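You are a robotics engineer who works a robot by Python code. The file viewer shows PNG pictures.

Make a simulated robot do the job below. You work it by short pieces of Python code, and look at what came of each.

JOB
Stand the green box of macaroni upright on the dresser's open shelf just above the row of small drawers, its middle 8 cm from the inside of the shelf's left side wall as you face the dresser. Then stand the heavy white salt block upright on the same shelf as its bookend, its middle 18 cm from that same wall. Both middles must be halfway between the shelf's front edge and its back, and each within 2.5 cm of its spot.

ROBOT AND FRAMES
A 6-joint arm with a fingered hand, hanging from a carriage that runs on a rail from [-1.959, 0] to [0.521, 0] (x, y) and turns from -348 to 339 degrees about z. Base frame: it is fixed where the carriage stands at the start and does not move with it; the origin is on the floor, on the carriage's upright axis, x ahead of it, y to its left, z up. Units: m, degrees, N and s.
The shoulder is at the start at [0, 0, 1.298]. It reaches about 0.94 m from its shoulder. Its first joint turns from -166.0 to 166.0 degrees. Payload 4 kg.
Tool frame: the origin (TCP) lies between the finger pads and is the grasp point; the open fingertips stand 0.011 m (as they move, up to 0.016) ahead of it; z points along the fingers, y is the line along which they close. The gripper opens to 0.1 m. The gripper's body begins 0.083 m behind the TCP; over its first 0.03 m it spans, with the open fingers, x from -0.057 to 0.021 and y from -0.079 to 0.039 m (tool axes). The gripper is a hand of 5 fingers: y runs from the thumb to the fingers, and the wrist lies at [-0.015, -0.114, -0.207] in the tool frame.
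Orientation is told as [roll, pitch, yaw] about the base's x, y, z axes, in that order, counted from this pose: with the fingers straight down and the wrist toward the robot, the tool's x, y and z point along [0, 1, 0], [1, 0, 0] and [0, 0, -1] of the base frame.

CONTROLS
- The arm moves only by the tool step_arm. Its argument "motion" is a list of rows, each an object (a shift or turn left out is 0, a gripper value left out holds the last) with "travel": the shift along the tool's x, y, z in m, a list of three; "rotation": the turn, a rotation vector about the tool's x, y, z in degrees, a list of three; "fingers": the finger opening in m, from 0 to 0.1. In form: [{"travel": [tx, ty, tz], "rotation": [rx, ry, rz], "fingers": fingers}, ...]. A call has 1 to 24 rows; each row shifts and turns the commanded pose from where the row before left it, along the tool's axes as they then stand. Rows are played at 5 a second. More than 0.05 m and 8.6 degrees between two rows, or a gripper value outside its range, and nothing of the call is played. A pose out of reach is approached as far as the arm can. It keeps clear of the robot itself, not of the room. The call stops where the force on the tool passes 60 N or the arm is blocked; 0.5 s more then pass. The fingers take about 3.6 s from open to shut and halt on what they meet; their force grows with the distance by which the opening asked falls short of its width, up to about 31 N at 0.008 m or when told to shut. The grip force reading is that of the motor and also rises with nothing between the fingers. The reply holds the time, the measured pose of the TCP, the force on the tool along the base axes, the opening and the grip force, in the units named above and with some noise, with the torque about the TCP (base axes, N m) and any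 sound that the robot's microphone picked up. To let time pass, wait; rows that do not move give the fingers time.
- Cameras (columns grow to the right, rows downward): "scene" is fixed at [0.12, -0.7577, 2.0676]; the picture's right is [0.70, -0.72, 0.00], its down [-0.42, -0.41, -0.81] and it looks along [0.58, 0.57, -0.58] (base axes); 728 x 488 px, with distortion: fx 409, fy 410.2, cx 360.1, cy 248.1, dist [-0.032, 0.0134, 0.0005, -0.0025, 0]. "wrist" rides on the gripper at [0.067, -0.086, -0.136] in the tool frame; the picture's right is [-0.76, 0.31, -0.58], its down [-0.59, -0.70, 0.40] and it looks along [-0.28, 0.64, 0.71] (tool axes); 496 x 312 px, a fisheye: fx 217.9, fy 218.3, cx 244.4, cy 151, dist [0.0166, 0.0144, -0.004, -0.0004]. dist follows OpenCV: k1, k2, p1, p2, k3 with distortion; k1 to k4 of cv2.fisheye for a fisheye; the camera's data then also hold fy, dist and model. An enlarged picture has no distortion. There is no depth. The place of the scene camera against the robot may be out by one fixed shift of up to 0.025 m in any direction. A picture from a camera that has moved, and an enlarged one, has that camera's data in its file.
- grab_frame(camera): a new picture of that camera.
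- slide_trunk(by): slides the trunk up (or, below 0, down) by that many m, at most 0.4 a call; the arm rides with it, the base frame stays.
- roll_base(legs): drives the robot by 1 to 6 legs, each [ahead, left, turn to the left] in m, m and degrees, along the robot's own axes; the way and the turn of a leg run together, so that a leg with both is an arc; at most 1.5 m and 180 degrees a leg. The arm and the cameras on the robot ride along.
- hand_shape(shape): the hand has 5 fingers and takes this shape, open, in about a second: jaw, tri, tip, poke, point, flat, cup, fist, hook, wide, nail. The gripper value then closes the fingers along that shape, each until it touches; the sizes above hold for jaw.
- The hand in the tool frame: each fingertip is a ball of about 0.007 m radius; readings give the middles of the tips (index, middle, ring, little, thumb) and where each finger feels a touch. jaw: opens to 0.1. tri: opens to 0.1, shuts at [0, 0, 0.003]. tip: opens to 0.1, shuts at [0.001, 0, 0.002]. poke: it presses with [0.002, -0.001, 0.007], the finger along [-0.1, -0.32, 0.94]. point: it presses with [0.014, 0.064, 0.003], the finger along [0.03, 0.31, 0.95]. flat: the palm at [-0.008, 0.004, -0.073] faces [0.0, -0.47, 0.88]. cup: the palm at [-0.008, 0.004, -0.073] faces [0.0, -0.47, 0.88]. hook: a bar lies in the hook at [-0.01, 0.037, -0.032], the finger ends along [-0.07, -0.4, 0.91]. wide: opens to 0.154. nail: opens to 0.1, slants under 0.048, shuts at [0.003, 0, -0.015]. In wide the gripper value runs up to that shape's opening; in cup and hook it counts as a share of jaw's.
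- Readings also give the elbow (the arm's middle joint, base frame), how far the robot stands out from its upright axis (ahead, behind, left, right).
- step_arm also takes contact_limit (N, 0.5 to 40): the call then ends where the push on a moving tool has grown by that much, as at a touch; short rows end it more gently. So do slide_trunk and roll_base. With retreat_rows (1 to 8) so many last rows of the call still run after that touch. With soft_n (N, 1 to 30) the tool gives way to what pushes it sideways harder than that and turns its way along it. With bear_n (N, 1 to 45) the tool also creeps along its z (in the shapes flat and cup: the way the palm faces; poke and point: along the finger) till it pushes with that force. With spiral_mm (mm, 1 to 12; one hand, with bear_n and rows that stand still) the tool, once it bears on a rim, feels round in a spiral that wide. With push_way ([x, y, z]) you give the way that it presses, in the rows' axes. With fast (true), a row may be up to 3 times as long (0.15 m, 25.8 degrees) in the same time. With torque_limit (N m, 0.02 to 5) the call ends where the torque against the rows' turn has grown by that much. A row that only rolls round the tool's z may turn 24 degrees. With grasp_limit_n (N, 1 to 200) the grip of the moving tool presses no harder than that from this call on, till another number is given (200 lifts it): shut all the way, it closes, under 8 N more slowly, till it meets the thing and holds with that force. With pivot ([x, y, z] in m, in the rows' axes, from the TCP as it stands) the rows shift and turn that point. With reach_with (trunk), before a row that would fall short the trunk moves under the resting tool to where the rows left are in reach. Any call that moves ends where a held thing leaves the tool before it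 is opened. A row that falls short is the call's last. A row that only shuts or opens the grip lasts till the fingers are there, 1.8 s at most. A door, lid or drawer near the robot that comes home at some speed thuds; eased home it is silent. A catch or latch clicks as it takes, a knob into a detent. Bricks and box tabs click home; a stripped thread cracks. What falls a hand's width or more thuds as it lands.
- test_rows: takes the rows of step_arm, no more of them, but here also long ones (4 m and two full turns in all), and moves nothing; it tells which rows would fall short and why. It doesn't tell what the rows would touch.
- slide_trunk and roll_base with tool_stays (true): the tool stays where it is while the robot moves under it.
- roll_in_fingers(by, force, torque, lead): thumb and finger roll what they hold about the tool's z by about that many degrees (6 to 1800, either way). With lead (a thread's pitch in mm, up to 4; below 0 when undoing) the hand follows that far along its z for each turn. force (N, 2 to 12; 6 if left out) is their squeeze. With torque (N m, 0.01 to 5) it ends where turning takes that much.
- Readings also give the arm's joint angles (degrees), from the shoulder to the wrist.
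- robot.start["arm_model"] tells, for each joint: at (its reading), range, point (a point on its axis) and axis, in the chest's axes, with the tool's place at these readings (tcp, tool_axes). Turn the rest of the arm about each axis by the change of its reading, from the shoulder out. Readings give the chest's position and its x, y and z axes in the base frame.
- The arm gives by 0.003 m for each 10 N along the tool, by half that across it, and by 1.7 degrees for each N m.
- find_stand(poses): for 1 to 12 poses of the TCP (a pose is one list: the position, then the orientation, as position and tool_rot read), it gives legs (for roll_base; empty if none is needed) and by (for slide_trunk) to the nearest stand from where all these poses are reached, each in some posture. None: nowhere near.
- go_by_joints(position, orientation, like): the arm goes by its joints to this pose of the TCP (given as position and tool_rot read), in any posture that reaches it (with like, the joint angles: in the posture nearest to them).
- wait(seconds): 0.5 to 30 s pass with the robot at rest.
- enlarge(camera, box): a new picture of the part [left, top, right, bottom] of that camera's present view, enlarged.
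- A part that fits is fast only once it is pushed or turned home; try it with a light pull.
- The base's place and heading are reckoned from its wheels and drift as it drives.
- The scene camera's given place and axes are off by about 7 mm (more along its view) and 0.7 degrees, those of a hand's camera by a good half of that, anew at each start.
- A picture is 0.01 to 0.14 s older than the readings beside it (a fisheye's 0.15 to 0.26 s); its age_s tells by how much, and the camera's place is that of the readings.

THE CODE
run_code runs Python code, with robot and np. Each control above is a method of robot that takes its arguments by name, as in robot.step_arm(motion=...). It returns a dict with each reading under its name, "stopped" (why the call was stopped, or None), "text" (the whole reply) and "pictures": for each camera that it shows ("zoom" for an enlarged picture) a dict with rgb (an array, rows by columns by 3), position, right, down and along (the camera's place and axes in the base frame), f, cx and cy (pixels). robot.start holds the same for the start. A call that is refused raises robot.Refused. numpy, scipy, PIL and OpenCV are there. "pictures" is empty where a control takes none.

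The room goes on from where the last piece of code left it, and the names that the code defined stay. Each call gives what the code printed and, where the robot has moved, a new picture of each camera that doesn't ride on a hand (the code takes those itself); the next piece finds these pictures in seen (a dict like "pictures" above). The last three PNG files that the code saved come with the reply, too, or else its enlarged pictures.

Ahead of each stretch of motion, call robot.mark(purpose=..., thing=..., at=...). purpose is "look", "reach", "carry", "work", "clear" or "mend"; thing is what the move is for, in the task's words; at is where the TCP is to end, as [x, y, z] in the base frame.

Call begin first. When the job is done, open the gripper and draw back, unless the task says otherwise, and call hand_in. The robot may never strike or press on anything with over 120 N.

Request:
begin()

```text
The code runs in /workdir/runs/start0.
clock: 0.0
position: [0.3652, 0.1076, 0.9823]
tool_rot: [-0.1, -0.1, 0.0]
force: [-0.1, -0.6, 0.1]
moment: [-0.01, 0.02, 0.0]
gripper_width: 0.0998
grip_force: 0.0
shape: jaw
fingertips: [[0.0056, 0.0546, 0.0006], [-0.0112, 0.0566, 0.0041], [-0.0288, 0.0572, 0.0001], [-0.0433, 0.0534, -0.021], [0.0003, -0.0573, 0.0037]]
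joint angles: [-14.2, 4.7, 0.0, 144.4, -21.0, -114.4, 30.7]
elbow: [0.065, 0.0144, 0.9312]
trunk travel left (down, up): [-0.411, 0.189]
robot x, y, heading: [0.0004, -0.0009, 0.1]
stands out: [0.436, 0.094, 0.192, 0.094]
chest position: [-0.0014, -0.0004, 1.298]
chest axes: [[1.0, 0.0, 0.0], [0.0, 1.0, 0.0], [0.0, 0.0, 1.0]]
at 0 s; pictures: scene
```

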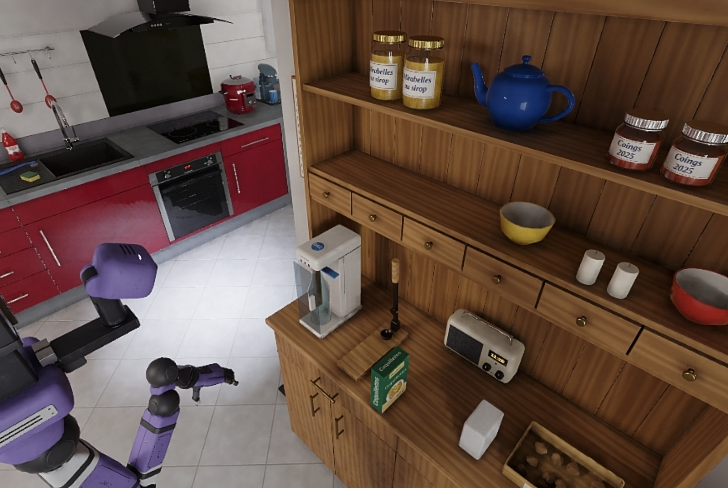

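```python
import json
from PIL import Image
s=robot.start
for k,v in s.items():
    if k!='pictures': print(k, v)
for k,p in s['pictures'].items():
    print(k,{a:b for a,b in p.items() if a!='rgb'})
w=robot.grab_frame(camera='wrist')
p=w['pictures']['wrist']; print({a:b for a,b in p.items() if a!='rgb'})
Image.fromarray(p['rgb']).resize((992,624)).save('w.png')
Image.fromarray(s['pictures']['scene']['rgb']).resize((1456,976),Image.LANCZOS).save('s.png')
```

```text
stopped None
text clock: 0.0
position: [0.3652, 0.1076, 0.9823]
tool_rot: [-0.1, -0.1, 0.0]
force: [-0.1, -0.6, 0.1]
moment: [-0.01, 0.02, 0.0]
gripper_width: 0.0998
grip_force: 0.0
shape: jaw
fingertips: [[0.0056, 0.0546, 0.0006], [-0.0112, 0.0566, 0.0041], [-0.0288, 0.0572, 0.0001], [-0.0433, 0.0534, -0.021], [0.0003, -0.0573, 0.0037]]
joint angles: [-14.2, 4.7, 0.0, 144.4, -21.0, -114.4, 30.7]
elbow: [0.065, 0.0144, 0.9312]
trunk travel left (down, up): [-0.411, 0.189]
robot x, y, heading: [0.0004, -0.0009, 0.1]
stands out: [0.436, 0.094, 0.192, 0.094]
chest position: [-0.0014, -0.0004, 1.298]
chest axes: [[1.0, 0.0, 0.0], [0.0, 1.0, 0.0], [0.0, 0.0, 1.0]]
clock 0.0
position [0.3652, 0.1076, 0.9823]
tool_rot [-0.1, -0.1, 0.0]
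force [-0.1, -0.6, 0.1]
moment [-0.01, 0.02, 0.0]
gripper_width 0.0998
grip_force 0.0
shape jaw
fingertips [[0.0056, 0.0546, 0.0006], [-0.0112, 0.0566, 0.0041], [-0.0288, 0.0572, 0.0001], [-0.0433, 0.0534, -0.021], [0.0003, -0.0573, 0.0037]]
joint angles [-14.2, 4.7, 0.0, 144.4, -21.0, -114.4, 30.7]
elbow [0.065, 0.0144, 0.9312]
trunk travel left (down, up) [-0.411, 0.189]
robot x, y, heading [0.0004, -0.0009, 0.1]
stands out [0.436, 0.094, 0.192, 0.094]
chest position [-0.0014, -0.0004, 1.298]
chest axes [[1.0, 0.0, 0.0], [0.0, 1.0, 0.0], [0.0, 0.0, 1.0]]
arm_model {'at': [-14.21, 4.68, 0.0, 144.39, -20.96, -114.37, 30.67], 'range': [[-164.0, 164.0], [-66.0, 124.0], [0.0, 0.0], [2.0, 147.0], [-84.0, 84.0], [-115.0, 115.0], [-172.0, 172.0]], 'point': [[0.0, 0.0, 0.1028], [0.0, 0.0, 0.0], [0.0088, 0.0022, -0.111], [0.0656, 0.0166, -0.3669], [0.2212, 0.056, -0.1719], [0.2507, 0.0923, -0.1093], [0.2928, 0.0923, -0.1653]], 'axis': [[0.0, 0.0, -1.0], [0.2454, -0.9694, 0.0], [0.0, 0.0, 0.0], [0.2454, -0.9694, 0.0], [0.8316, 0.2105, -0.514], [0.4074, -0.8602, 0.3068], [0.6017, 0.0001, -0.7987]], 'slides': [False, False, False, False, False, False, False], 'tcp': [0.3649, 0.1073, -0.3163], 'tool_axes': [[0.0, 1.0, 0.0002], [1.0, 0.0, -0.0001], [-0.0001, 0.0002, -1.0]]}
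scene {'position': array([ 0.12  , -0.7577,  2.0676]), 'right': array([ 0.6982, -0.7159,  0.    ]), 'down': array([-0.4174, -0.407 , -0.8125]), 'along': array([ 0.5817,  0.5673, -0.583 ]), 'f': 409.0, 'cx': 360.1, 'cy': 248.1, 'fy': 410.2, 'dist': array([-0.032 ,  0.0134,  0.0005, -0.0025,  0.    ]), 'model': 'radial', 'age_s': 0.055}
wrist {'position': array([0.2791, 0.1729, 1.1177]), 'right': array([ 0.308 , -0.7567,  0.5767]), 'down': array([-0.703 , -0.5894, -0.398 ]), 'along': array([ 0.6411, -0.2828, -0.7135]), 'f': 217.9, 'cx': 244.4, 'cy': 151.0, 'fy': 218.3, 'dist': array([ 0.0166,  0.0144, -0.004 , -0.0004]), 'model': 'fisheye', 'age_s': 0.181}
{'position': array([0.2791, 0.1729, 1.1177]), 'right': array([ 0.308 , -0.7567,  0.5767]), 'down': array([-0.703 , -0.5894, -0.398 ]), 'along': array([ 0.6411, -0.2828, -0.7135]), 'f': 217.9, 'cx': 244.4, 'cy': 151.0, 'fy': 218.3, 'dist': array([ 0.0166,  0.0144, -0.004 , -0.0004]), 'model': 'fisheye', 'age_s': 0.181}
at 0 s; pictures: w.png, s.png
```

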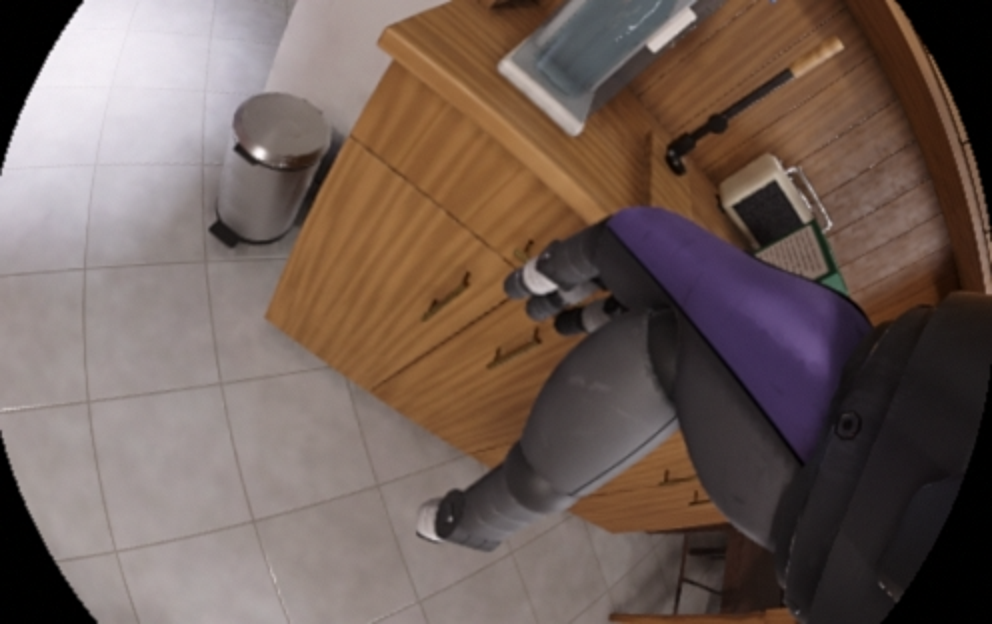

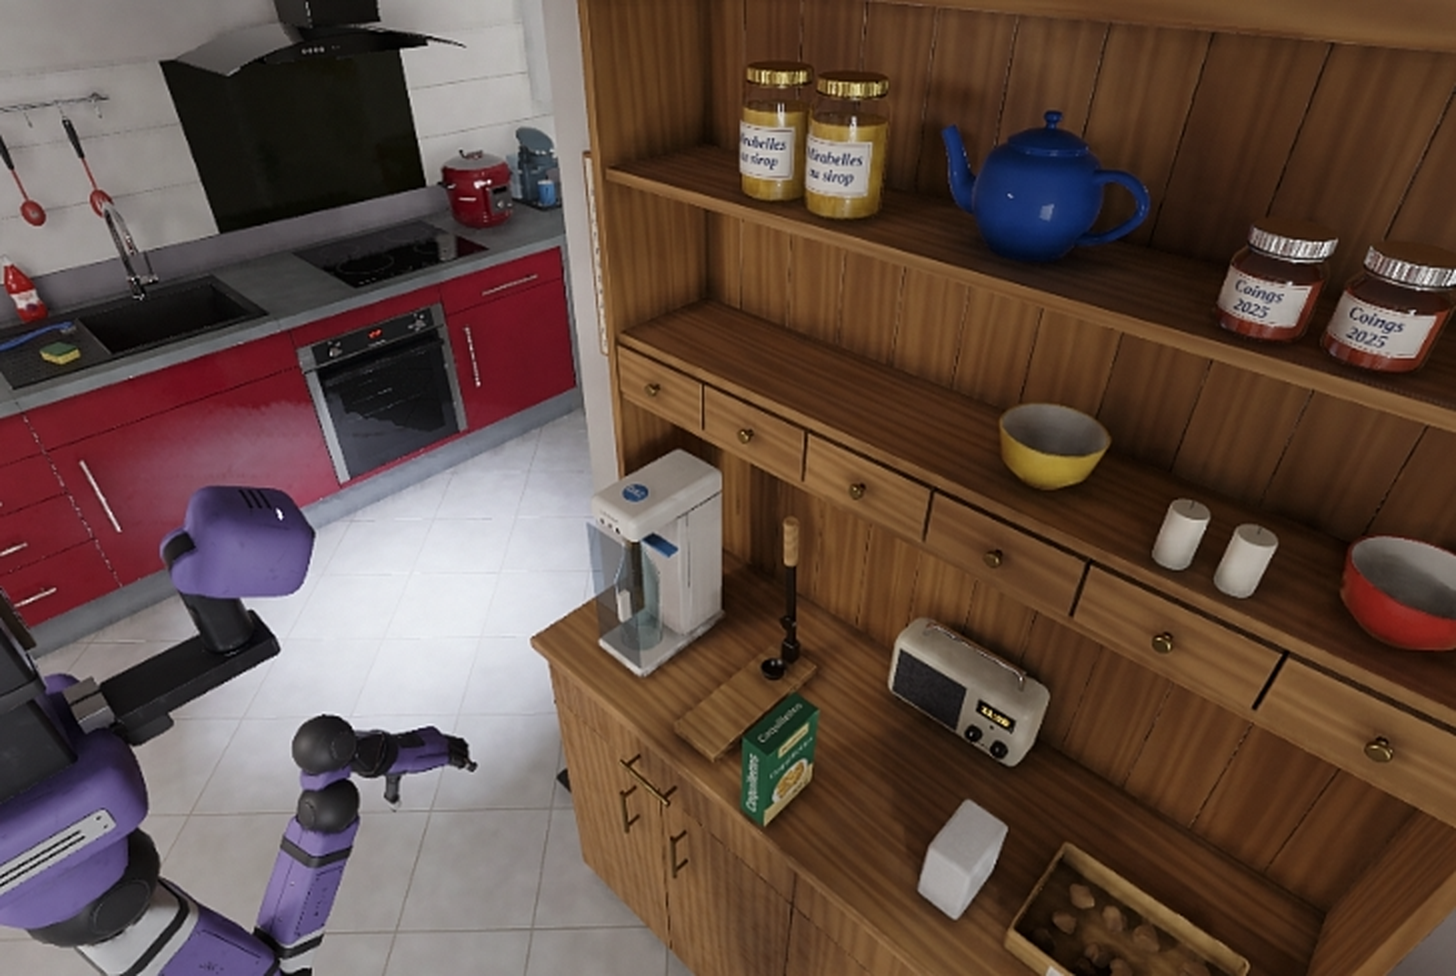

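```python
import cv2
Z={}
def zoom(cam,box,name):
    r=robot.enlarge(camera=cam,box=box)
    p=r['pictures']['zoom']; Z[name]=p
    Image.fromarray(p['rgb']).save(name+'.png')
    print(name,p['rgb'].shape,{a:b for a,b in p.items() if a!='rgb'})
    return p
zoom('scene',[345,335,435,425],'zbox')
zoom('scene',[440,385,530,475],'zsalt')
zoom('scene',[285,60,445,220],'zshelf')
```

```text
zbox (485, 728, 3) {'position': array([ 0.12  , -0.7577,  2.0676]), 'right': array([ 0.6982, -0.7159,  0.    ]), 'down': array([-0.4174, -0.407 , -0.8125]), 'along': array([ 0.5817,  0.5673, -0.583 ]), 'f': 2185.0, 'cx': 202.0, 'cy': -463.4, 'age_s': 0.055}
zsalt (485, 728, 3) {'position': array([ 0.12  , -0.7577,  2.0676]), 'right': array([ 0.6982, -0.7159,  0.    ]), 'down': array([-0.4174, -0.407 , -0.8125]), 'along': array([ 0.5817,  0.5673, -0.583 ]), 'f': 2153.1, 'cx': -303.0, 'cy': -722.1, 'age_s': 0.055}
zshelf (485, 728, 3) {'position': array([ 0.12  , -0.7577,  2.0676]), 'right': array([ 0.6982, -0.7159,  0.    ]), 'down': array([-0.4174, -0.407 , -0.8125]), 'along': array([ 0.5817,  0.5673, -0.583 ]), 'f': 1231.5, 'cx': 347.9, 'cy': 569.8, 'age_s': 0.055}
at 0 s; pictures: zbox.png, zsalt.png, zshelf.png
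```

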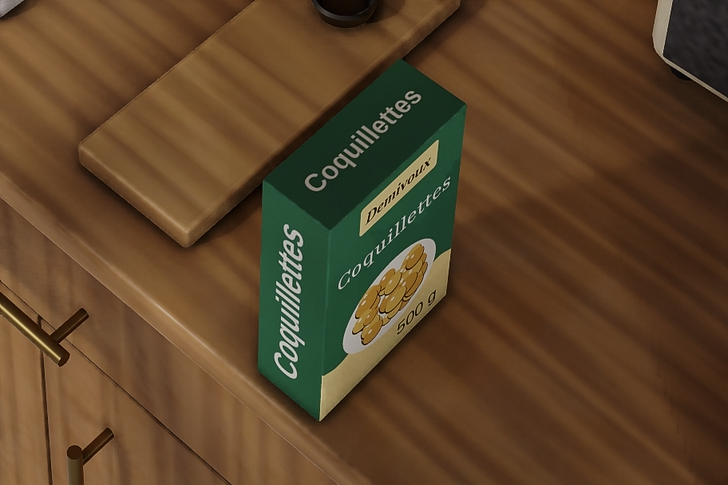

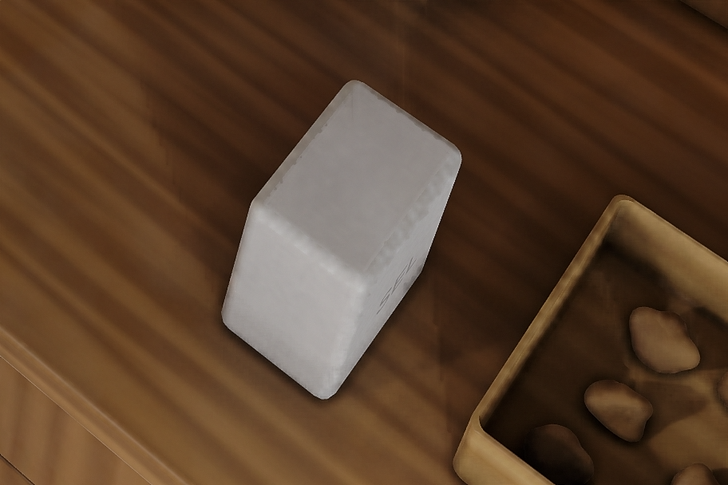

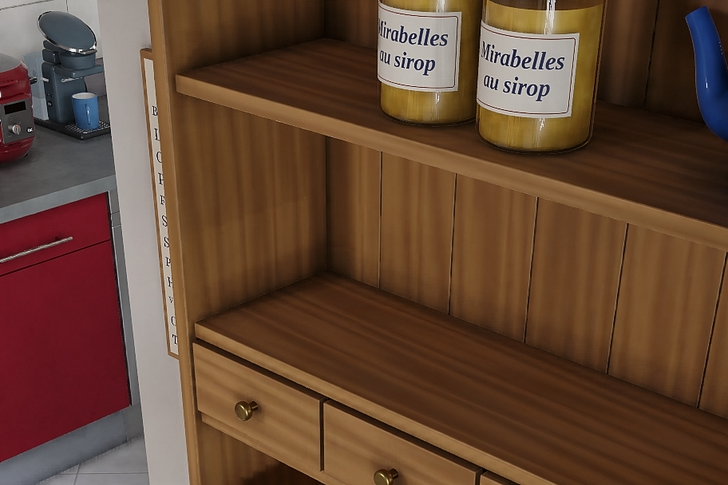

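```python
zoom('wrist',[170,0,310,100],'zw1')
zoom('wrist',[320,60,440,170],'zw2')
zoom('scene',[255,270,375,400],'zs1')
```

```text
zw1 (496, 496, 3) {'position': array([0.2791, 0.1729, 1.1177]), 'right': array([ 0.308 , -0.7567,  0.5767]), 'down': array([-0.703 , -0.5894, -0.398 ]), 'along': array([ 0.6411, -0.2828, -0.7135]), 'f': 628.5, 'cx': 264.7, 'cy': 591.1, 'age_s': 0.181}
zw2 (496, 496, 3) {'position': array([0.2791, 0.1729, 1.1177]), 'right': array([ 0.308 , -0.7567,  0.5767]), 'down': array([-0.703 , -0.5894, -0.398 ]), 'along': array([ 0.6411, -0.2828, -0.7135]), 'f': 521.5, 'cx': -188.6, 'cy': 376.0, 'age_s': 0.181}
zs1 (485, 728, 3) {'position': array([ 0.12  , -0.7577,  2.0676]), 'right': array([ 0.6982, -0.7159,  0.    ]), 'down': array([-0.4174, -0.407 , -0.8125]), 'along': array([ 0.5817,  0.5673, -0.583 ]), 'f': 1523.9, 'cx': 532.0, 'cy': -81.5, 'age_s': 0.055}
at 0 s; pictures: zw1.png, zw2.png, zs1.png
```

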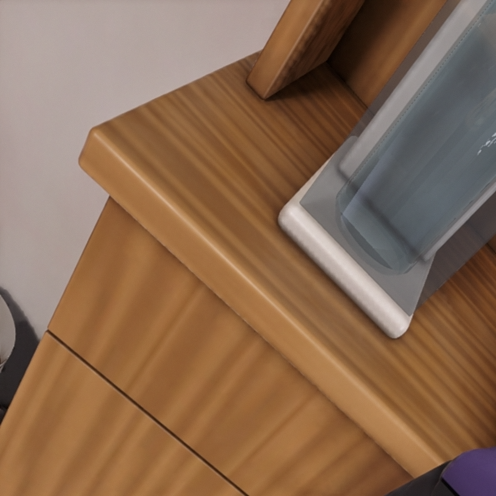

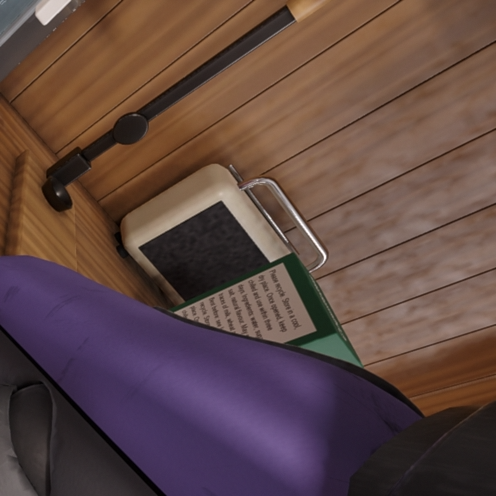

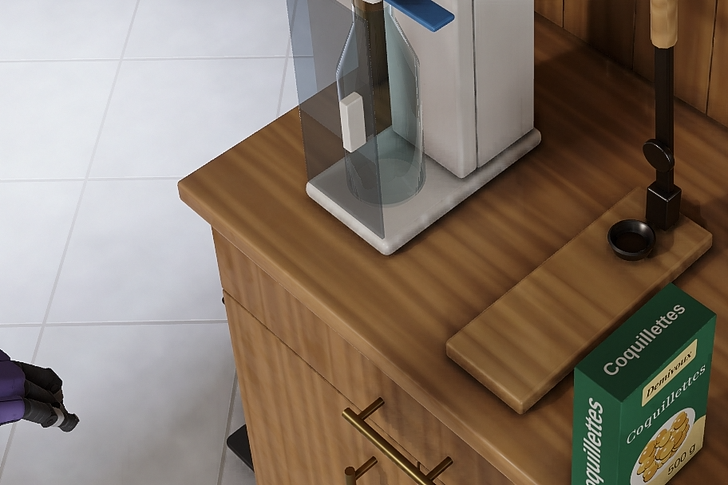

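```python
def ray(p,u,v):
    fy=p.get('fy',p['f'])
    K=np.array([[p['f'],0,p['cx']],[0,fy,p['cy']],[0,0,1.]])
    pt=np.array([[[u,v]]],float)
    m=p.get('model')
    if m=='fisheye': x,y=cv2.fisheye.undistortPoints(pt,K,np.array(p['dist'],float))[0,0]
    elif m=='radial': x,y=cv2.undistortPoints(pt,K,np.array(p['dist'],float))[0,0]
    else: x,y=(u-p['cx'])/p['f'],(v-p['cy'])/fy
    d=x*np.array(p['right'])+y*np.array(p['down'])+np.array(p['along'])
    return np.array(p['position'],float),d/np.linalg.norm(d)
def tri(*rs):
    A=np.zeros((3,3));b=np.zeros(3)
    for o,d in rs:
        M=np.eye(3)-np.outer(d,d);A+=M;b+=M@o
    x=np.linalg.solve(A,b)
    return x,[float(np.linalg.norm(np.cross(x-o,d))) for o,d in rs]
def onplane(r,ax,val):
    o,d=r; return o+d*(val-o[ax])/d[ax]
def proj(p,X):
    X=np.atleast_2d(X)-np.array(p['position'])
    c=np.stack([X@p['right'],X@p['down'],X@p['along']],1)
    fy=p.get('fy',p['f'])
    K=np.array([[p['f'],0,p['cx']],[0,fy,p['cy']],[0,0,1.]])
    m=p.get('model')
    if m=='fisheye': return cv2.fisheye.projectPoints(c[None],np.zeros(3),np.zeros(3),K,np.array(p['dist'],float))[0][0]
    return cv2.projectPoints(c,np.zeros(3),np.zeros(3),K,np.array(p['dist'],float) if m else None)[0][:,0]
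np.set_printoptions(precision=4,suppress=True)
print('corner',tri(ray(Z['zs1'],179,182),ray(Z['zw1'],92,128)))
print('corner low',tri(ray(Z['zs1'],180,198),ray(Z['zw1'],79,161)))
print('soda fr',tri(ray(Z['zs1'],386,254),ray(Z['zw1'],395,338)))
print('drawer',tri(ray(Z['zs1'],223,289),ray(Z['zw1'],48,330)))
print('pivot',tri(ray(Z['zs1'],657,154),ray(Z['zw2'],130,128)))
print('box top far left',tri(ray(Z['zbox'],402,59),ray(Z['zw2'],294,253)))
print('box top near left',tri(ray(Z['zbox'],263,180),ray(Z['zw2'],338,331)))
S0=robot.start['pictures']['scene']
print(proj(S0,[0.3652+0.056,0.1076+0.0056,0.9823]),proj(Z['zs1'],[[0.3652+0.0546,0.1076+0.0056,0.9817],[0.3652+0.0566,0.1076-.0112,0.9782],[0.3652+0.0572,0.1076-.0288,0.9822]]))
```

```text
corner (array([0.6792, 0.3075, 0.9031]), [0.0011597852167625658, 0.0011597852167625957])
corner low (array([0.676 , 0.3059, 0.8831]), [0.0008945009534600571, 0.0008945009534603974])
soda fr (array([0.7642, 0.0743, 0.9057]), [0.0010286982008628892, 0.0010286982008628754])
drawer (array([0.6956, 0.2851, 0.7412]), [0.00021900113645867037, 0.00021900113645874816])
pivot (array([ 0.9686, -0.1004,  1.0179]), [0.002754847124017885, 0.0027548471240176676])
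box top far left (array([ 0.8162, -0.2419,  1.0757]), [0.0003838850815324951, 0.0003838850815325245])
box top near left (array([ 0.6981, -0.241 ,  1.0765]), [0.0016889367780030472, 0.0016889367780033172])
[[230.6075 374.1868]] [[ 47.085  390.0017]
 [ 60.51   402.7134]
 [ 71.5732 411.5789]]
at 0 s; pictures: none, as the robot has not moved
```

```python
zt=0.905
zb=Z['zbox']
for n,uv in dict(nl=(258,370),nr=(320,421),fr=(447,295)).items(): print('box bottom',n,onplane(ray(zb,*uv),2,zt))
for h in (1.076,1.085):
  for n,uv in dict(nl=(263,180),nr=(329,229),fr=(466,105),fl=(402,59)).items(): print('box top',n,onplane(ray(zb,*uv),2,h))
zs=Z['zsalt']
for n,uv in dict(nl=(220,322),nr=(326,403),fr=(423,270)).items(): print('salt bottom',n,onplane(ray(zs,*uv),2,zt))
for h in (1.02,1.03,1.04):
  for n,uv in dict(nl=(252,200),nr=(364,279),fr=(464,153),fl=(353,77)).items(): print('salt top',n,onplane(ray(zs,*uv),2,h))
print('front edge',onplane(ray(Z['zs1'],179,182),2,zt),onplane(ray(Z['zs1'],540,484),2,zt),onplane(ray(zs,0,330),2,zt),onplane(ray(zs,190,484),2,zt))
print('back edge',onplane(ray(Z['zs1'],540,14),2,zt),onplane(ray(Z['zs1'],727,126),2,zt))
print('side wall foot', [onplane(ray(Z['zw1'],*uv),2,zt) for uv in [(247,80),(265,99),(328,62)]])
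zoom('scene',[140,345,260,415],'zhand')
zoom('scene',[295,135,385,205],'zsh2')
zoom('scene',[440,170,728,400],'zsh3')
```

```text
box bottom nl [ 0.6934 -0.2451  0.905 ]
box bottom nr [ 0.6943 -0.2937  0.905 ]
box bottom fr [ 0.8123 -0.293   0.905 ]
box top nl [ 0.6968 -0.2422  1.076 ]
box top nr [ 0.6981 -0.2896  1.076 ]
box top fr [ 0.8159 -0.2897  1.076 ]
box top fl [ 0.8163 -0.2417  1.076 ]
box top nl [ 0.6916 -0.2469  1.085 ]
box top nr [ 0.6929 -0.2939  1.085 ]
box top fr [ 0.8096 -0.2939  1.085 ]
box top fl [ 0.81   -0.2464  1.085 ]
salt bottom nl [ 0.7732 -0.5244  0.905 ]
salt bottom nr [ 0.7749 -0.5898  0.905 ]
salt bottom fr [ 0.8787 -0.5897  0.905 ]
salt top nl [ 0.7759 -0.5231  1.02  ]
salt top nr [ 0.7785 -0.5873  1.02  ]
salt top fr [ 0.878  -0.5892  1.02  ]
salt top fl [ 0.8774 -0.5231  1.02  ]
salt top nl [ 0.7697 -0.5254  1.03  ]
salt top nr [ 0.7722 -0.5889  1.03  ]
salt top fr [ 0.8708 -0.5908  1.03  ]
salt top fl [ 0.8702 -0.5253  1.03  ]
salt top nl [ 0.7634 -0.5276  1.04  ]
salt top nr [ 0.7659 -0.5905  1.04  ]
salt top fr [ 0.8635 -0.5925  1.04  ]
salt top fl [ 0.8629 -0.5275  1.04  ]
front edge [0.6789 0.3073 0.905 ] [ 0.6858 -0.2155  0.905 ] [ 0.6847 -0.4402  0.905 ] [ 0.6886 -0.5613  0.905 ]
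back edge [1.1456 0.2291 0.905 ] [ 1.1495 -0.0533  0.905 ]
side wall foot [array([0.9098, 0.287 , 0.905 ]), array([0.9102, 0.2673, 0.905 ]), array([1.1183, 0.264 , 0.905 ])]
zhand (485, 728, 3) {'position': array([ 0.12  , -0.7577,  2.0676]), 'right': array([ 0.6982, -0.7159,  0.    ]), 'down': array([-0.4174, -0.407 , -0.8125]), 'along': array([ 0.5817,  0.5673, -0.583 ]), 'f': 2451.9, 'cx': 1328.4, 'cy': -550.7, 'age_s': 0.055}
zsh2 (485, 728, 3) {'position': array([ 0.12  , -0.7577,  2.0676]), 'right': array([ 0.6982, -0.7159,  0.    ]), 'down': array([-0.4174, -0.407 , -0.8125]), 'along': array([ 0.5817,  0.5673, -0.583 ]), 'f': 2832.1, 'cx': 502.7, 'cy': 783.2, 'age_s': 0.055}
zsh3 (485, 728, 3) {'position': array([ 0.12  , -0.7577,  2.0676]), 'right': array([ 0.6982, -0.7159,  0.    ]), 'down': array([-0.4174, -0.407 , -0.8125]), 'along': array([ 0.5817,  0.5673, -0.583 ]), 'f': 846.0, 'cx': -64.8, 'cy': 165.1, 'age_s': 0.055}
at 0 s; pictures: zhand.png, zsh2.png, zsh3.png
```

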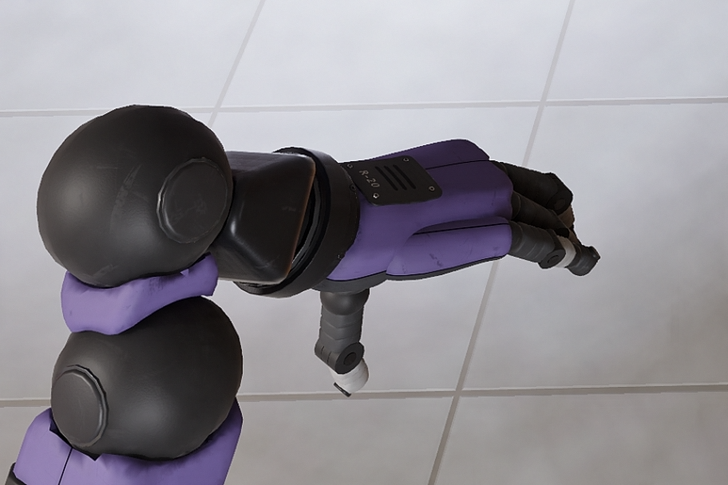

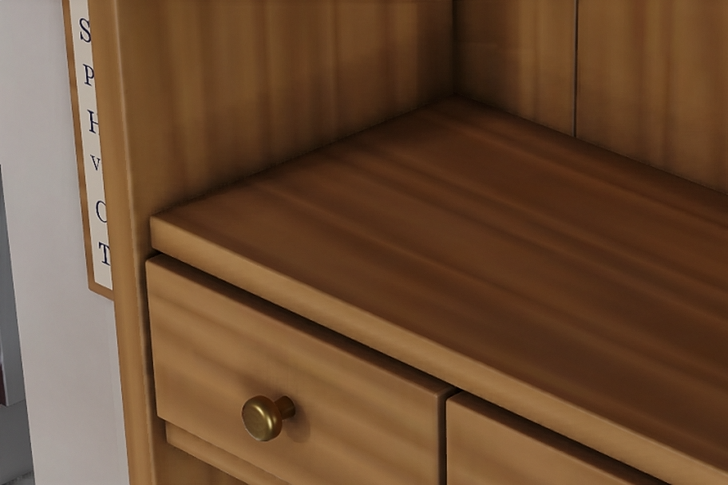

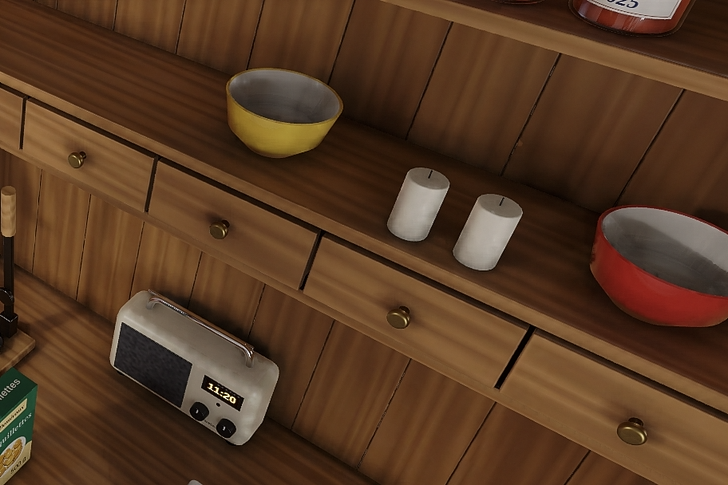

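```python
for y in (0.26,0.267,0.275):
    print(y,'front',onplane(ray(Z['zsh2'],152,216),1,y),'back',onplane(ray(Z['zsh2'],455,95),1,y),
     'upper front',onplane(ray(Z['zshelf'],177,74),1,y),onplane(ray(Z['zshelf'],177,92),1,y),'upper back',onplane(ray(Z['zshelf'],324,38),1,y))
from scipy.spatial.transform import Rotation as Rot
R0=np.array([[0,1,0],[1,0,0],[0,0,-1.]]).T
def RofRPY(rpy): return Rot.from_euler('xyz',rpy,degrees=True).as_matrix()@R0
def RPYofR(R): return Rot.from_matrix(R@R0.T).as_euler('xyz',degrees=True)
def pose(r): return np.array(r['position'],float),RofRPY(r['tool_rot'])
P,R=pose(robot.start)
tips=P+np.array(robot.start['fingertips'])@R.T
print(tips); print(proj(Z['zhand'],tips))
am=robot.start['arm_model']
print(proj(Z['zhand'],np.array(am['point'])+np.array(robot.start['chest position'])))
```

```text
0.26 front [0.9188 0.26   1.4876] back [1.1274 0.26   1.4891] upper front [0.92  0.26  1.754] [0.9182 0.26   1.7371] upper back [1.1262 0.26   1.7555]
0.267 front [0.9243 0.267  1.4836] back [1.1343 0.267  1.4851] upper front [0.9255 0.267  1.7519] [0.9237 0.267  1.7348] upper back [1.1331 0.267  1.7534]
0.275 front [0.9306 0.275  1.4791] back [1.1422 0.275  1.4806] upper front [0.9318 0.275  1.7494] [0.93   0.275  1.7322] upper back [1.141  0.275  1.7509]
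[[0.4198 0.1132 0.9818]
 [0.4218 0.0964 0.9783]
 [0.4224 0.0788 0.9824]
 [0.4186 0.0643 1.0035]
 [0.3079 0.1079 0.9785]]
[[548.1621 207.8274]
 [569.7683 228.2413]
 [587.5396 242.4673]
 [589.0987 237.9701]
 [358.8321 350.7541]]
[[-727.2907  381.298 ]
 [-574.7509  565.7016]
 [-408.0614  714.2929]
 [ -31.5194  898.0284]
 [ 152.0362  349.6541]
 [ 141.0625  169.9055]
 [ 265.2391  194.1365]]
at 0 s; pictures: none, as the robot has not moved
```

```python
from scipy.optimize import least_squares
lsd=cv2.createLineSegmentDetector()
def lines_of(p,minlen=60):
    g=cv2.cvtColor(p['rgb'],cv2.COLOR_RGB2GRAY)
    L=lsd.detect(g)[0]
    out=[]
    if L is None: return out
    for x1,y1,x2,y2 in L.reshape(-1,4):
        l=np.hypot(x2-x1,y2-y1)
        if l<minlen: continue
        a=ray(p,x1,y1)[1];b=ray(p,x2,y2)[1]
        n=np.cross(a,b);out.append((n/np.linalg.norm(n),l))
    return out
LS=[]
for bx in [[280,0,500,147],[500,0,720,147],[280,140,500,287],[500,140,720,287],[260,280,480,427],[500,280,720,427],[260,340,480,487]]:
    LS+=lines_of(robot.enlarge(camera='scene',box=bx)['pictures']['zoom'])
LK=[]
for bx in [[0,0,270,180],[0,150,270,330],[50,300,290,460]]:
    LK+=lines_of(robot.enlarge(camera='scene',box=bx)['pictures']['zoom'])
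def manh(LS):
    N=np.array([n for n,l in LS]);W=np.array([l for n,l in LS]);rv=np.zeros(3)
    for th in (0.03,0.015,0.008,0.005):
        Nr=Rot.from_rotvec(rv).apply(N);k=np.abs(Nr).argmin(1);e=np.abs(Nr).min(1);m=e<th
        f=lambda r:(Rot.from_rotvec(r).apply(N[m])[np.arange(m.sum()),k[m]])*np.sqrt(W[m]/100)
        rv=least_squares(f,rv,loss='soft_l1',f_scale=0.002).x
    print(np.degrees(rv),np.bincount(k[m]),np.std(f(rv)))
    return rv
rvS=manh(LS); manh(LK); manh(LS+LK)
print('head',[onplane(ray(S0,*uv),1,0) for uv in [(120,270),(157,268),(135,322),(50,355)]])
# arm model
ampt=np.array(am['point']);amax=np.array(am['axis']);amat=np.array(am['at']);amr=np.array(am['range'])
J=[0,1,3,4,5,6]
def fk(q,chest=np.array([0,0,1.298]),hd=0):
    T=np.eye(4);pts=[]
    for j in J:
        pts.append(T[:3,:3]@ampt[j]+T[:3,3])
        Rj=Rot.from_rotvec(amax[j]/np.linalg.norm(amax[j])*np.radians(q[j]-amat[j])).as_matrix()
        A=np.eye(4);A[:3,:3]=Rj;A[:3,3]=ampt[j]-Rj@ampt[j];T=T@A
    H=Rot.from_euler('z',hd,degrees=True).as_matrix()
    return chest+H@(T[:3,:3]@np.array(am['tcp'])+T[:3,3]),H@T[:3,:3]@np.array(am['tool_axes']).T,chest+np.array(pts)@H.T
def ik(P,R,q0,chest,hd=0):
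    def f(x):
        q=np.zeros(7);q[J]=x;p,r,_=fk(q,chest,hd)
        return np.r_[p-P,0.2*Rot.from_matrix(r@R.T).as_rotvec()]
    s=least_squares(f,np.clip(np.array(q0)[J],amr[J,0]+1e-3,amr[J,1]-1e-3),bounds=(amr[J,0],amr[J,1]))
    q=np.zeros(7);q[J]=s.x
    return q,np.linalg.norm(s.fun)
def Rside(yaw=0,pitch=0):
    Rn=np.array([[0,0,1.],[0,-1,0],[1,0,0]]).T
    return Rot.from_euler('y',pitch,degrees=True).as_matrix()@Rot.from_euler('z',yaw,degrees=True).as_matrix()@Rn
print(fk(np.zeros(7))[2], RPYofR(Rside()))
for ch in ([0,0,1.298],[0.15,0,1.298],[0.25,0,1.298],[0.25,0,1.4],[0.25,0,1.48],[0.3,0,1.35]):
    print(ch)
    for nm,Pp in dict(pre=[0.62,-0.28,1.02],box=[0.735,-0.27,1.02],preshelf=[0.83,0.185,1.62],shelf=[1.012,0.187,1.6],salt=[0.815,-0.557,0.99],shelf2=[1.02,0.087,1.57]).items():
        q,e=ik(np.array(Pp),Rside(10),[0,30,0,90,0,-30,-60],np.array(ch))
        print('  ',nm,q.round(0),round(e,4),fk(q,np.array(ch))[2][2].round(2))
```

```text
[-0.2511  0.1234 -0.7732] [ 14  73 138] 0.0018396525699039112
[-0.1811  0.1269 -0.7416] [67  8 14] 0.001682659637975537
[-0.2478  0.121  -0.768 ] [ 81  81 152] 0.0018106514553993195
head [array([0.2354, 0.    , 1.5771]), array([0.2989, 0.    , 1.546 ]), array([ 0.2222, -0.    ,  1.4456]), array([0.0731, 0.    , 1.4685])]
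[[ 0.      0.      1.4008]
 [ 0.      0.      1.298 ]
 [ 0.0375 -0.      0.9268]
 [ 0.      0.      0.677 ]
 [ 0.0001  0.      0.5989]
 [-0.      0.      0.5288]] [ 90.   0. -90.]
[0, 0, 1.298]
   pre [ 27.  13.   0.  94.  -0. -17.  90.] 0.0 [ 0.11 -0.06  0.95]
   box [20. 30.  0. 68.  7. -8. 89.] 0.0 [ 0.2  -0.07  0.99]
   preshelf [-26. 110.   0.  10.  49. -17.  68.] 0.0395 [0.3  0.15 1.46]
   shelf [-16. 102.   0.  12.  24. -14.  79.] 0.1612 [0.34 0.1  1.41]
   salt [37. 64.  0. 12. -3.  5. 88.] 0.1113 [ 0.28 -0.21  1.17]
   shelf2 [ -9. 101.   0.  12.  22. -15.  81.] 0.1408 [0.35 0.06 1.4 ]
[0.15, 0, 1.298]
   pre [ 44.  -5.   0. 116. -18. -20.  96.] 0.0 [ 0.15 -0.    0.92]
   box [ 28.   8.   0. 101.  -2. -19.  90.] 0.0 [ 0.23 -0.04  0.94]
   preshelf [-38.  98.   0.  54.  78. -22.  30.] 0.0 [0.43 0.22 1.39]
   shelf [-24. 107.   0.  11.  44. -16.  71.] 0.0527 [0.46 0.14 1.44]
   salt [ 49.  58.   0.  13. -19.  15.  84.] 0.0232 [ 0.37 -0.25  1.13]
   shelf2 [-17. 106.   0.  11.  42. -18.  73.] 0.0254 [0.48 0.1  1.44]
[0.25, 0, 1.298]
   pre [ 66. -14.   0. 125. -41. -16. 104.] 0.0 [0.23 0.05 0.93]
   box [ 40.  -5.   0. 115. -14. -20.  95.] 0.0 [ 0.26 -0.    0.92]
   preshelf [-46.  90.   0.  82.  84. -16.   8.] 0.0136 [0.51 0.27 1.34]
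   shelf [-33. 111.   0.  10.  63. -15.  62.] 0.0006 [0.53 0.18 1.47]
   salt [ 59.  42.   0.  41. -32.   6.  86.] 0.0 [ 0.39 -0.24  1.05]
   shelf2 [-24.  92.   0.  52.  64. -31.  43.] 0.0 [0.59 0.15 1.35]
[0.25, 0, 1.4]
   pre [ 65. -16.   0. 108. -38.  -1.  91.] 0.0 [0.22 0.06 1.03]
   box [ 39.  -6.   0.  99. -13.  -3.  91.] 0.0 [0.25 0.   1.03]
   preshelf [-46.  75.   0.  98.  84. -16.   9.] 0.013 [0.51 0.27 1.34]
   shelf [-33.  86.   0.  49.  68. -21.  49.] 0.0 [0.56 0.2  1.41]
   salt [ 57.  48.   0.  14. -29.  21.  77.] 0.0241 [ 0.41 -0.25  1.18]
   shelf2 [-24.  76.   0.  68.  64. -31.  43.] 0.0 [0.59 0.15 1.35]
[0.25, 0, 1.48]
   pre [ 66. -13.   0.  91. -39.  10.  82.] 0.0 [0.23 0.04 1.11]
   box [ 40.  -4.   0.  82. -13.  11.  87.] 0.0 [ 0.26 -0.01  1.11]
   preshelf [-46.  64.   0. 105.  84. -16.  13.] 0.009 [0.49 0.25 1.35]
   shelf [-33.  75.   0.  59.  67. -20.  50.] 0.0 [0.56 0.2  1.42]
   salt [ 55.  45.   0.  13. -22.  21.  77.] 0.0588 [ 0.42 -0.23  1.24]
   shelf2 [-24.  65.   0.  74.  62. -29.  47.] 0.0 [0.57 0.14 1.36]
[0.3, 0, 1.35]
   pre [ 81. -18.   0. 119. -55.  -6.  99.] 0.0 [0.29 0.08 0.99]
   box [ 48. -12.   0. 113. -22. -10.  94.] 0.0 [0.27 0.03 0.98]
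   preshelf [-51.  80.   0. 102.  84. -11.  -0.] 0.022 [0.53 0.29 1.32]
   shelf [-36.  89.   0.  59.  75. -22.  36.] 0.0 [0.6  0.22 1.38]
   salt [ 64.  40.   0.  35. -38.  12.  81.] 0.0 [ 0.42 -0.24  1.09]
   shelf2 [-26.  80.   0.  76.  73. -33.  29.] 0.0 [0.63 0.17 1.32]
at 0 s; pictures: 019_zoom.png, 020_zoom.png, 021_zoom.png
```

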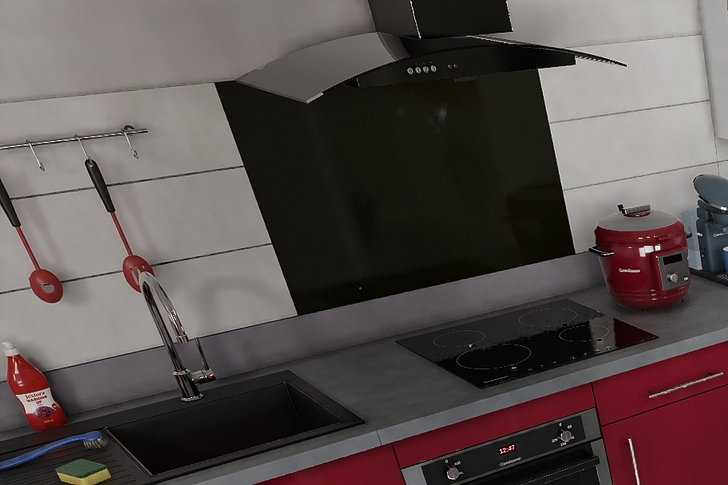

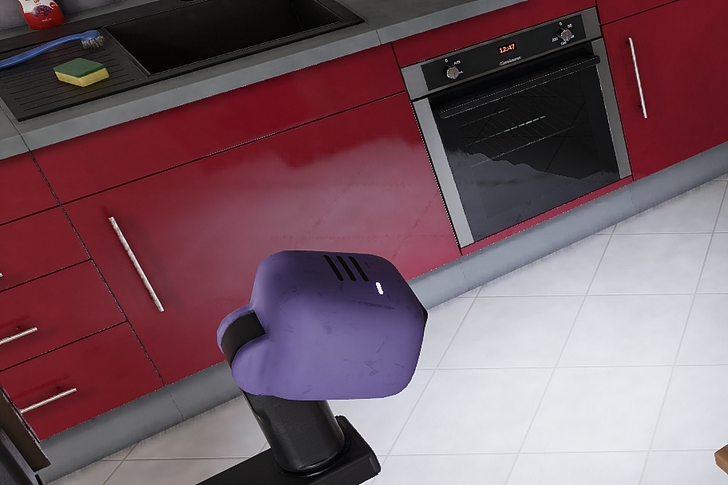

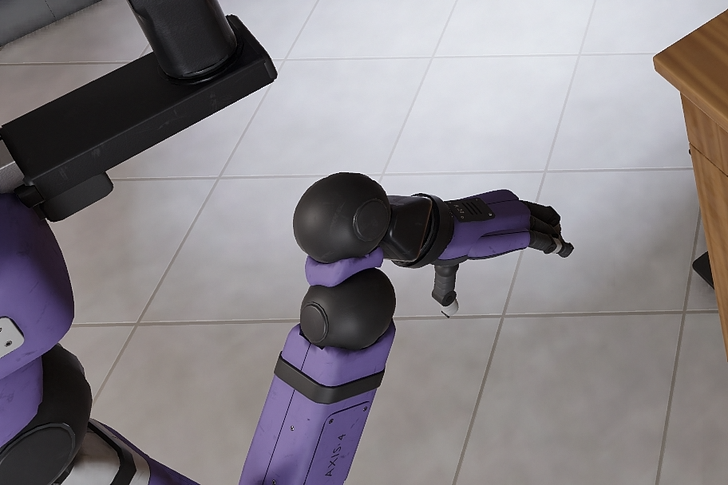

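```python
LW=[]
for bx in [[170,0,310,100],[320,10,460,150],[130,60,270,200],[30,60,170,200],[80,170,220,310],[180,150,320,290],[60,0,180,120]]:
    LW+=lines_of(robot.enlarge(camera='wrist',box=bx)['pictures']['zoom'],40)
rvW=manh(LW)
rvWt=R.T@rvW
def corr(p,rv,t):
    q=dict(p);M=Rot.from_rotvec(rv)
    for k in ('right','down','along'): q[k]=M.apply(np.array(p[k],float))
    q['position']=np.array(p['position'])+t
    return q
zoom('scene',[185,385,215,410],'zthumb')
zoom('scene',[215,365,245,390],'zfing')
zoom('wrist',[190,110,350,290],'zwf')
for n in ('zthumb','zfing'): print(proj(corr(Z[n],rvS,0),tips))
print(proj(Z['zwf'],tips),proj(corr(Z['zwf'],rvW,0),tips))
```

```text
[ 0.0449 -0.2773  0.1105] [ 6 34 61] 0.0021545462479415495
zthumb (485, 728, 3) {'position': array([ 0.12  , -0.7577,  2.0676]), 'right': array([ 0.6982, -0.7159,  0.    ]), 'down': array([-0.4174, -0.407 , -0.8125]), 'along': array([ 0.5817,  0.5673, -0.583 ]), 'f': 6215.7, 'cx': 2807.2, 'cy': -2034.0, 'age_s': 0.055}
zfing (485, 728, 3) {'position': array([ 0.12  , -0.7577,  2.0676]), 'right': array([ 0.6982, -0.7159,  0.    ]), 'down': array([-0.4174, -0.407 , -0.8125]), 'along': array([ 0.5817,  0.5673, -0.583 ]), 'f': 6215.7, 'cx': 2346.1, 'cy': -1725.6, 'age_s': 0.055}
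zwf (496, 496, 3) {'position': array([0.2791, 0.1729, 1.1177]), 'right': array([ 0.308 , -0.7567,  0.5767]), 'down': array([-0.703 , -0.5894, -0.398 ]), 'along': array([ 0.6411, -0.2828, -0.7135]), 'f': 493.1, 'cx': 170.0, 'cy': 101.0, 'age_s': 0.181}
[[ 762.8238 -121.8598]
 [ 818.349   -70.628 ]
 [ 863.9554  -35.006 ]
 [ 867.84    -46.4552]
 [ 282.4589  245.9816]]
[[ 301.7238  186.5402]
 [ 357.249   237.772 ]
 [ 402.8554  273.394 ]
 [ 406.74    261.9448]
 [-178.6411  554.3816]]
[[194.4779  77.7274]
 [219.7922 101.5664]
 [255.4931 120.7007]
 [314.8548 128.9027]
 [ 89.5587 367.0318]] [[193.7033  80.1957]
 [219.0298 104.0153]
 [254.7425 123.1311]
 [314.0905 131.3003]
 [ 88.6942 370.342 ]]
at 0 s; pictures: zthumb.png, zfing.png, zwf.png
```

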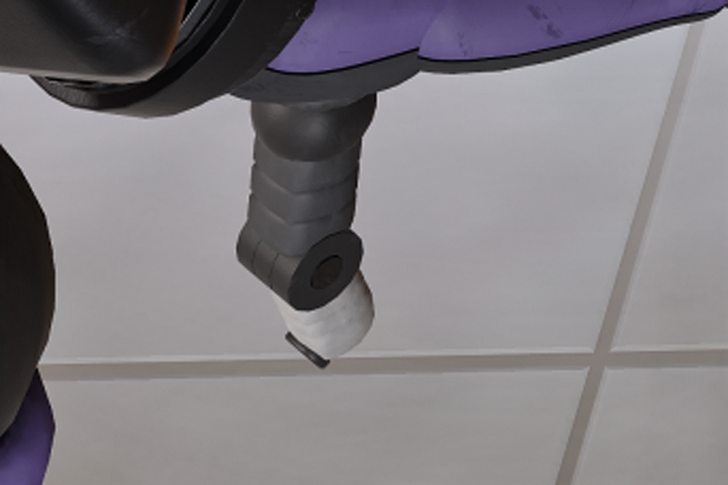

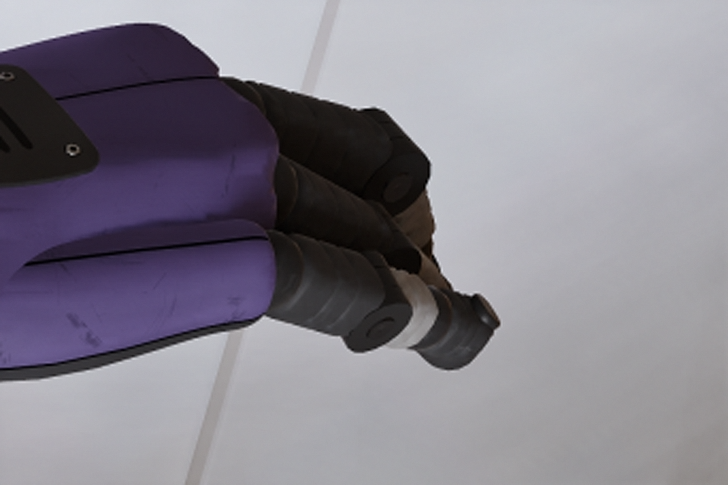

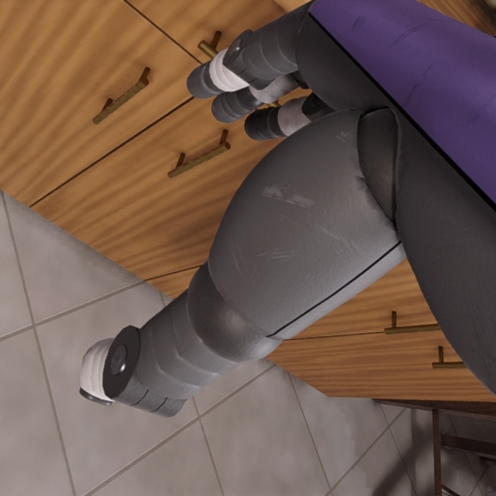

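```python
Wp=robot.start['pictures']['wrist']
tW=-0.0025*Wp['right']-0.001*Wp['down']; tWt=R.T@tW
pairs=[('zs1',(179,182),'zw1',(92,128)),('zs1',(180,198),'zw1',(79,161)),('zs1',(386,254),'zw1',(395,338)),('zs1',(223,289),'zw1',(48,330)),('zs1',(657,154),'zw2',(130,128)),('zbox',(402,59),'zw2',(294,253)),('zbox',(263,180),'zw2',(338,331))]
def res(t):
    r=[]
    for n,uv,X in (('zfing',(455,335),tips[3]),('zthumb',(330,320),tips[4])):
        o,d=ray(corr(Z[n],rvS,t),*uv); r+=list(np.cross(X-o,d))
    for a,ua,b,ub in pairs:
        o1,d1=ray(corr(Z[a],rvS,t),*ua);o2,d2=ray(corr(Z[b],rvW,tW),*ub)
        n=np.cross(d1,d2);r.append((o1-o2)@n/np.linalg.norm(n))
    return np.r_[r,t*0.05]
s_=least_squares(res,np.zeros(3));tS=s_.x;print(tS,s_.fun)
CS=lambda n:corr(Z[n] if isinstance(n,str) else n,rvS,tS)
for a,ua,b,ub in pairs: print(tri(ray(CS(a),*ua),ray(corr(Z[b],rvW,tW),*ub))[0])
for zt in (0.905,0.91):
    print('zt',zt)
    print('box bottom',[onplane(ray(CS('zbox'),*uv),2,zt) for uv in [(258,370),(320,421),(447,295)]])
    print('box top',[onplane(ray(CS('zbox'),*uv),2,zt+0.18) for uv in [(263,180),(329,229),(466,105),(402,59)]])
    print('salt bottom',[onplane(ray(CS('zsalt'),*uv),2,zt) for uv in [(220,322),(326,403),(423,270)]])
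    print('salt top',[onplane(ray(CS('zsalt'),*uv),2,zt+0.12) for uv in [(252,200),(364,279),(464,153),(353,77)]])
    print('back edge',onplane(ray(CS('zs1'),540,14),2,zt),onplane(ray(CS('zs1'),727,126),2,zt))
    print('side wall foot', [onplane(ray(corr(Z['zw1'],rvW,tW),*uv),2,zt) for uv in [(247,80),(265,99),(328,62)]])
for y in (0.26,0.267,0.275):
    print(y,'front',onplane(ray(CS('zsh2'),152,216),1,y),'back',onplane(ray(CS('zsh2'),455,95),1,y),'wall front',onplane(ray(CS('zsh2'),133,216),1,y),
     'upper',onplane(ray(CS('zshelf'),177,92),1,y))
```

```text
[ 0.0059  0.0349 -0.0189] [-0.001   0.0017  0.001  -0.0013 -0.0008 -0.0008  0.0001  0.0002 -0.0017
 -0.     -0.0018 -0.0005  0.0013  0.0003  0.0017 -0.0009]
[0.6874 0.3126 0.8992]
[0.6844 0.3113 0.8788]
[0.7648 0.0779 0.907 ]
[0.7036 0.2905 0.7367]
[ 0.9622 -0.095   1.0196]
[ 0.8099 -0.2329  1.0774]
[ 0.6937 -0.2313  1.0784]
zt 0.905
box bottom [array([ 0.6926, -0.2326,  0.905 ]), array([ 0.693 , -0.2802,  0.905 ]), array([ 0.8086, -0.2811,  0.905 ])]
box top [array([ 0.6892, -0.2353,  1.085 ]), array([ 0.6899, -0.2812,  1.085 ]), array([ 0.8038, -0.2828,  1.085 ]), array([ 0.8048, -0.2365,  1.085 ])]
salt bottom [array([ 0.7677, -0.5074,  0.905 ]), array([ 0.7687, -0.5716,  0.905 ]), array([ 0.8705, -0.5728,  0.905 ])]
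salt top [array([ 0.7663, -0.5072,  1.025 ]), array([ 0.7681, -0.5697,  1.025 ]), array([ 0.8649, -0.573 ,  1.025 ]), array([ 0.865 , -0.5085,  1.025 ])]
back edge [1.1397 0.224  0.905 ] [ 1.1409 -0.0515  0.905 ]
side wall foot [array([0.9169, 0.292 , 0.905 ]), array([0.9173, 0.2722, 0.905 ]), array([1.1315, 0.2696, 0.905 ])]
zt 0.91
box bottom [array([ 0.6901, -0.2347,  0.91  ]), array([ 0.6905, -0.2822,  0.91  ]), array([ 0.8056, -0.2831,  0.91  ])]
box top [array([ 0.6862, -0.2378,  1.09  ]), array([ 0.687 , -0.2834,  1.09  ]), array([ 0.8003, -0.2851,  1.09  ]), array([ 0.8012, -0.239 ,  1.09  ])]
salt bottom [array([ 0.7649, -0.5083,  0.91  ]), array([ 0.7659, -0.5723,  0.91  ]), array([ 0.8673, -0.5735,  0.91  ])]
salt top [array([ 0.7631, -0.5082,  1.03  ]), array([ 0.7649, -0.5705,  1.03  ]), array([ 0.8613, -0.5737,  1.03  ]), array([ 0.8614, -0.5095,  1.03  ])]
back edge [1.1353 0.2198 0.91  ] [ 1.1364 -0.0545  0.91  ]
side wall foot [array([0.9018, 0.2893, 0.91  ]), array([0.9022, 0.2699, 0.91  ]), array([1.1114, 0.2674, 0.91  ])]
0.26 front [0.9197 0.26   1.4752] back [1.1266 0.26   1.4746] wall front [0.9083 0.26   1.479 ] upper [0.9189 0.26   1.7197]
0.267 front [0.9254 0.267  1.4711] back [1.1337 0.267  1.4705] wall front [0.9138 0.267  1.4749] upper [0.9245 0.267  1.7173]
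0.275 front [0.9319 0.275  1.4664] back [1.1419 0.275  1.4658] wall front [0.9202 0.275  1.4703] upper [0.931  0.275  1.7147]
at 0 s; pictures: none, as the robot has not moved
```

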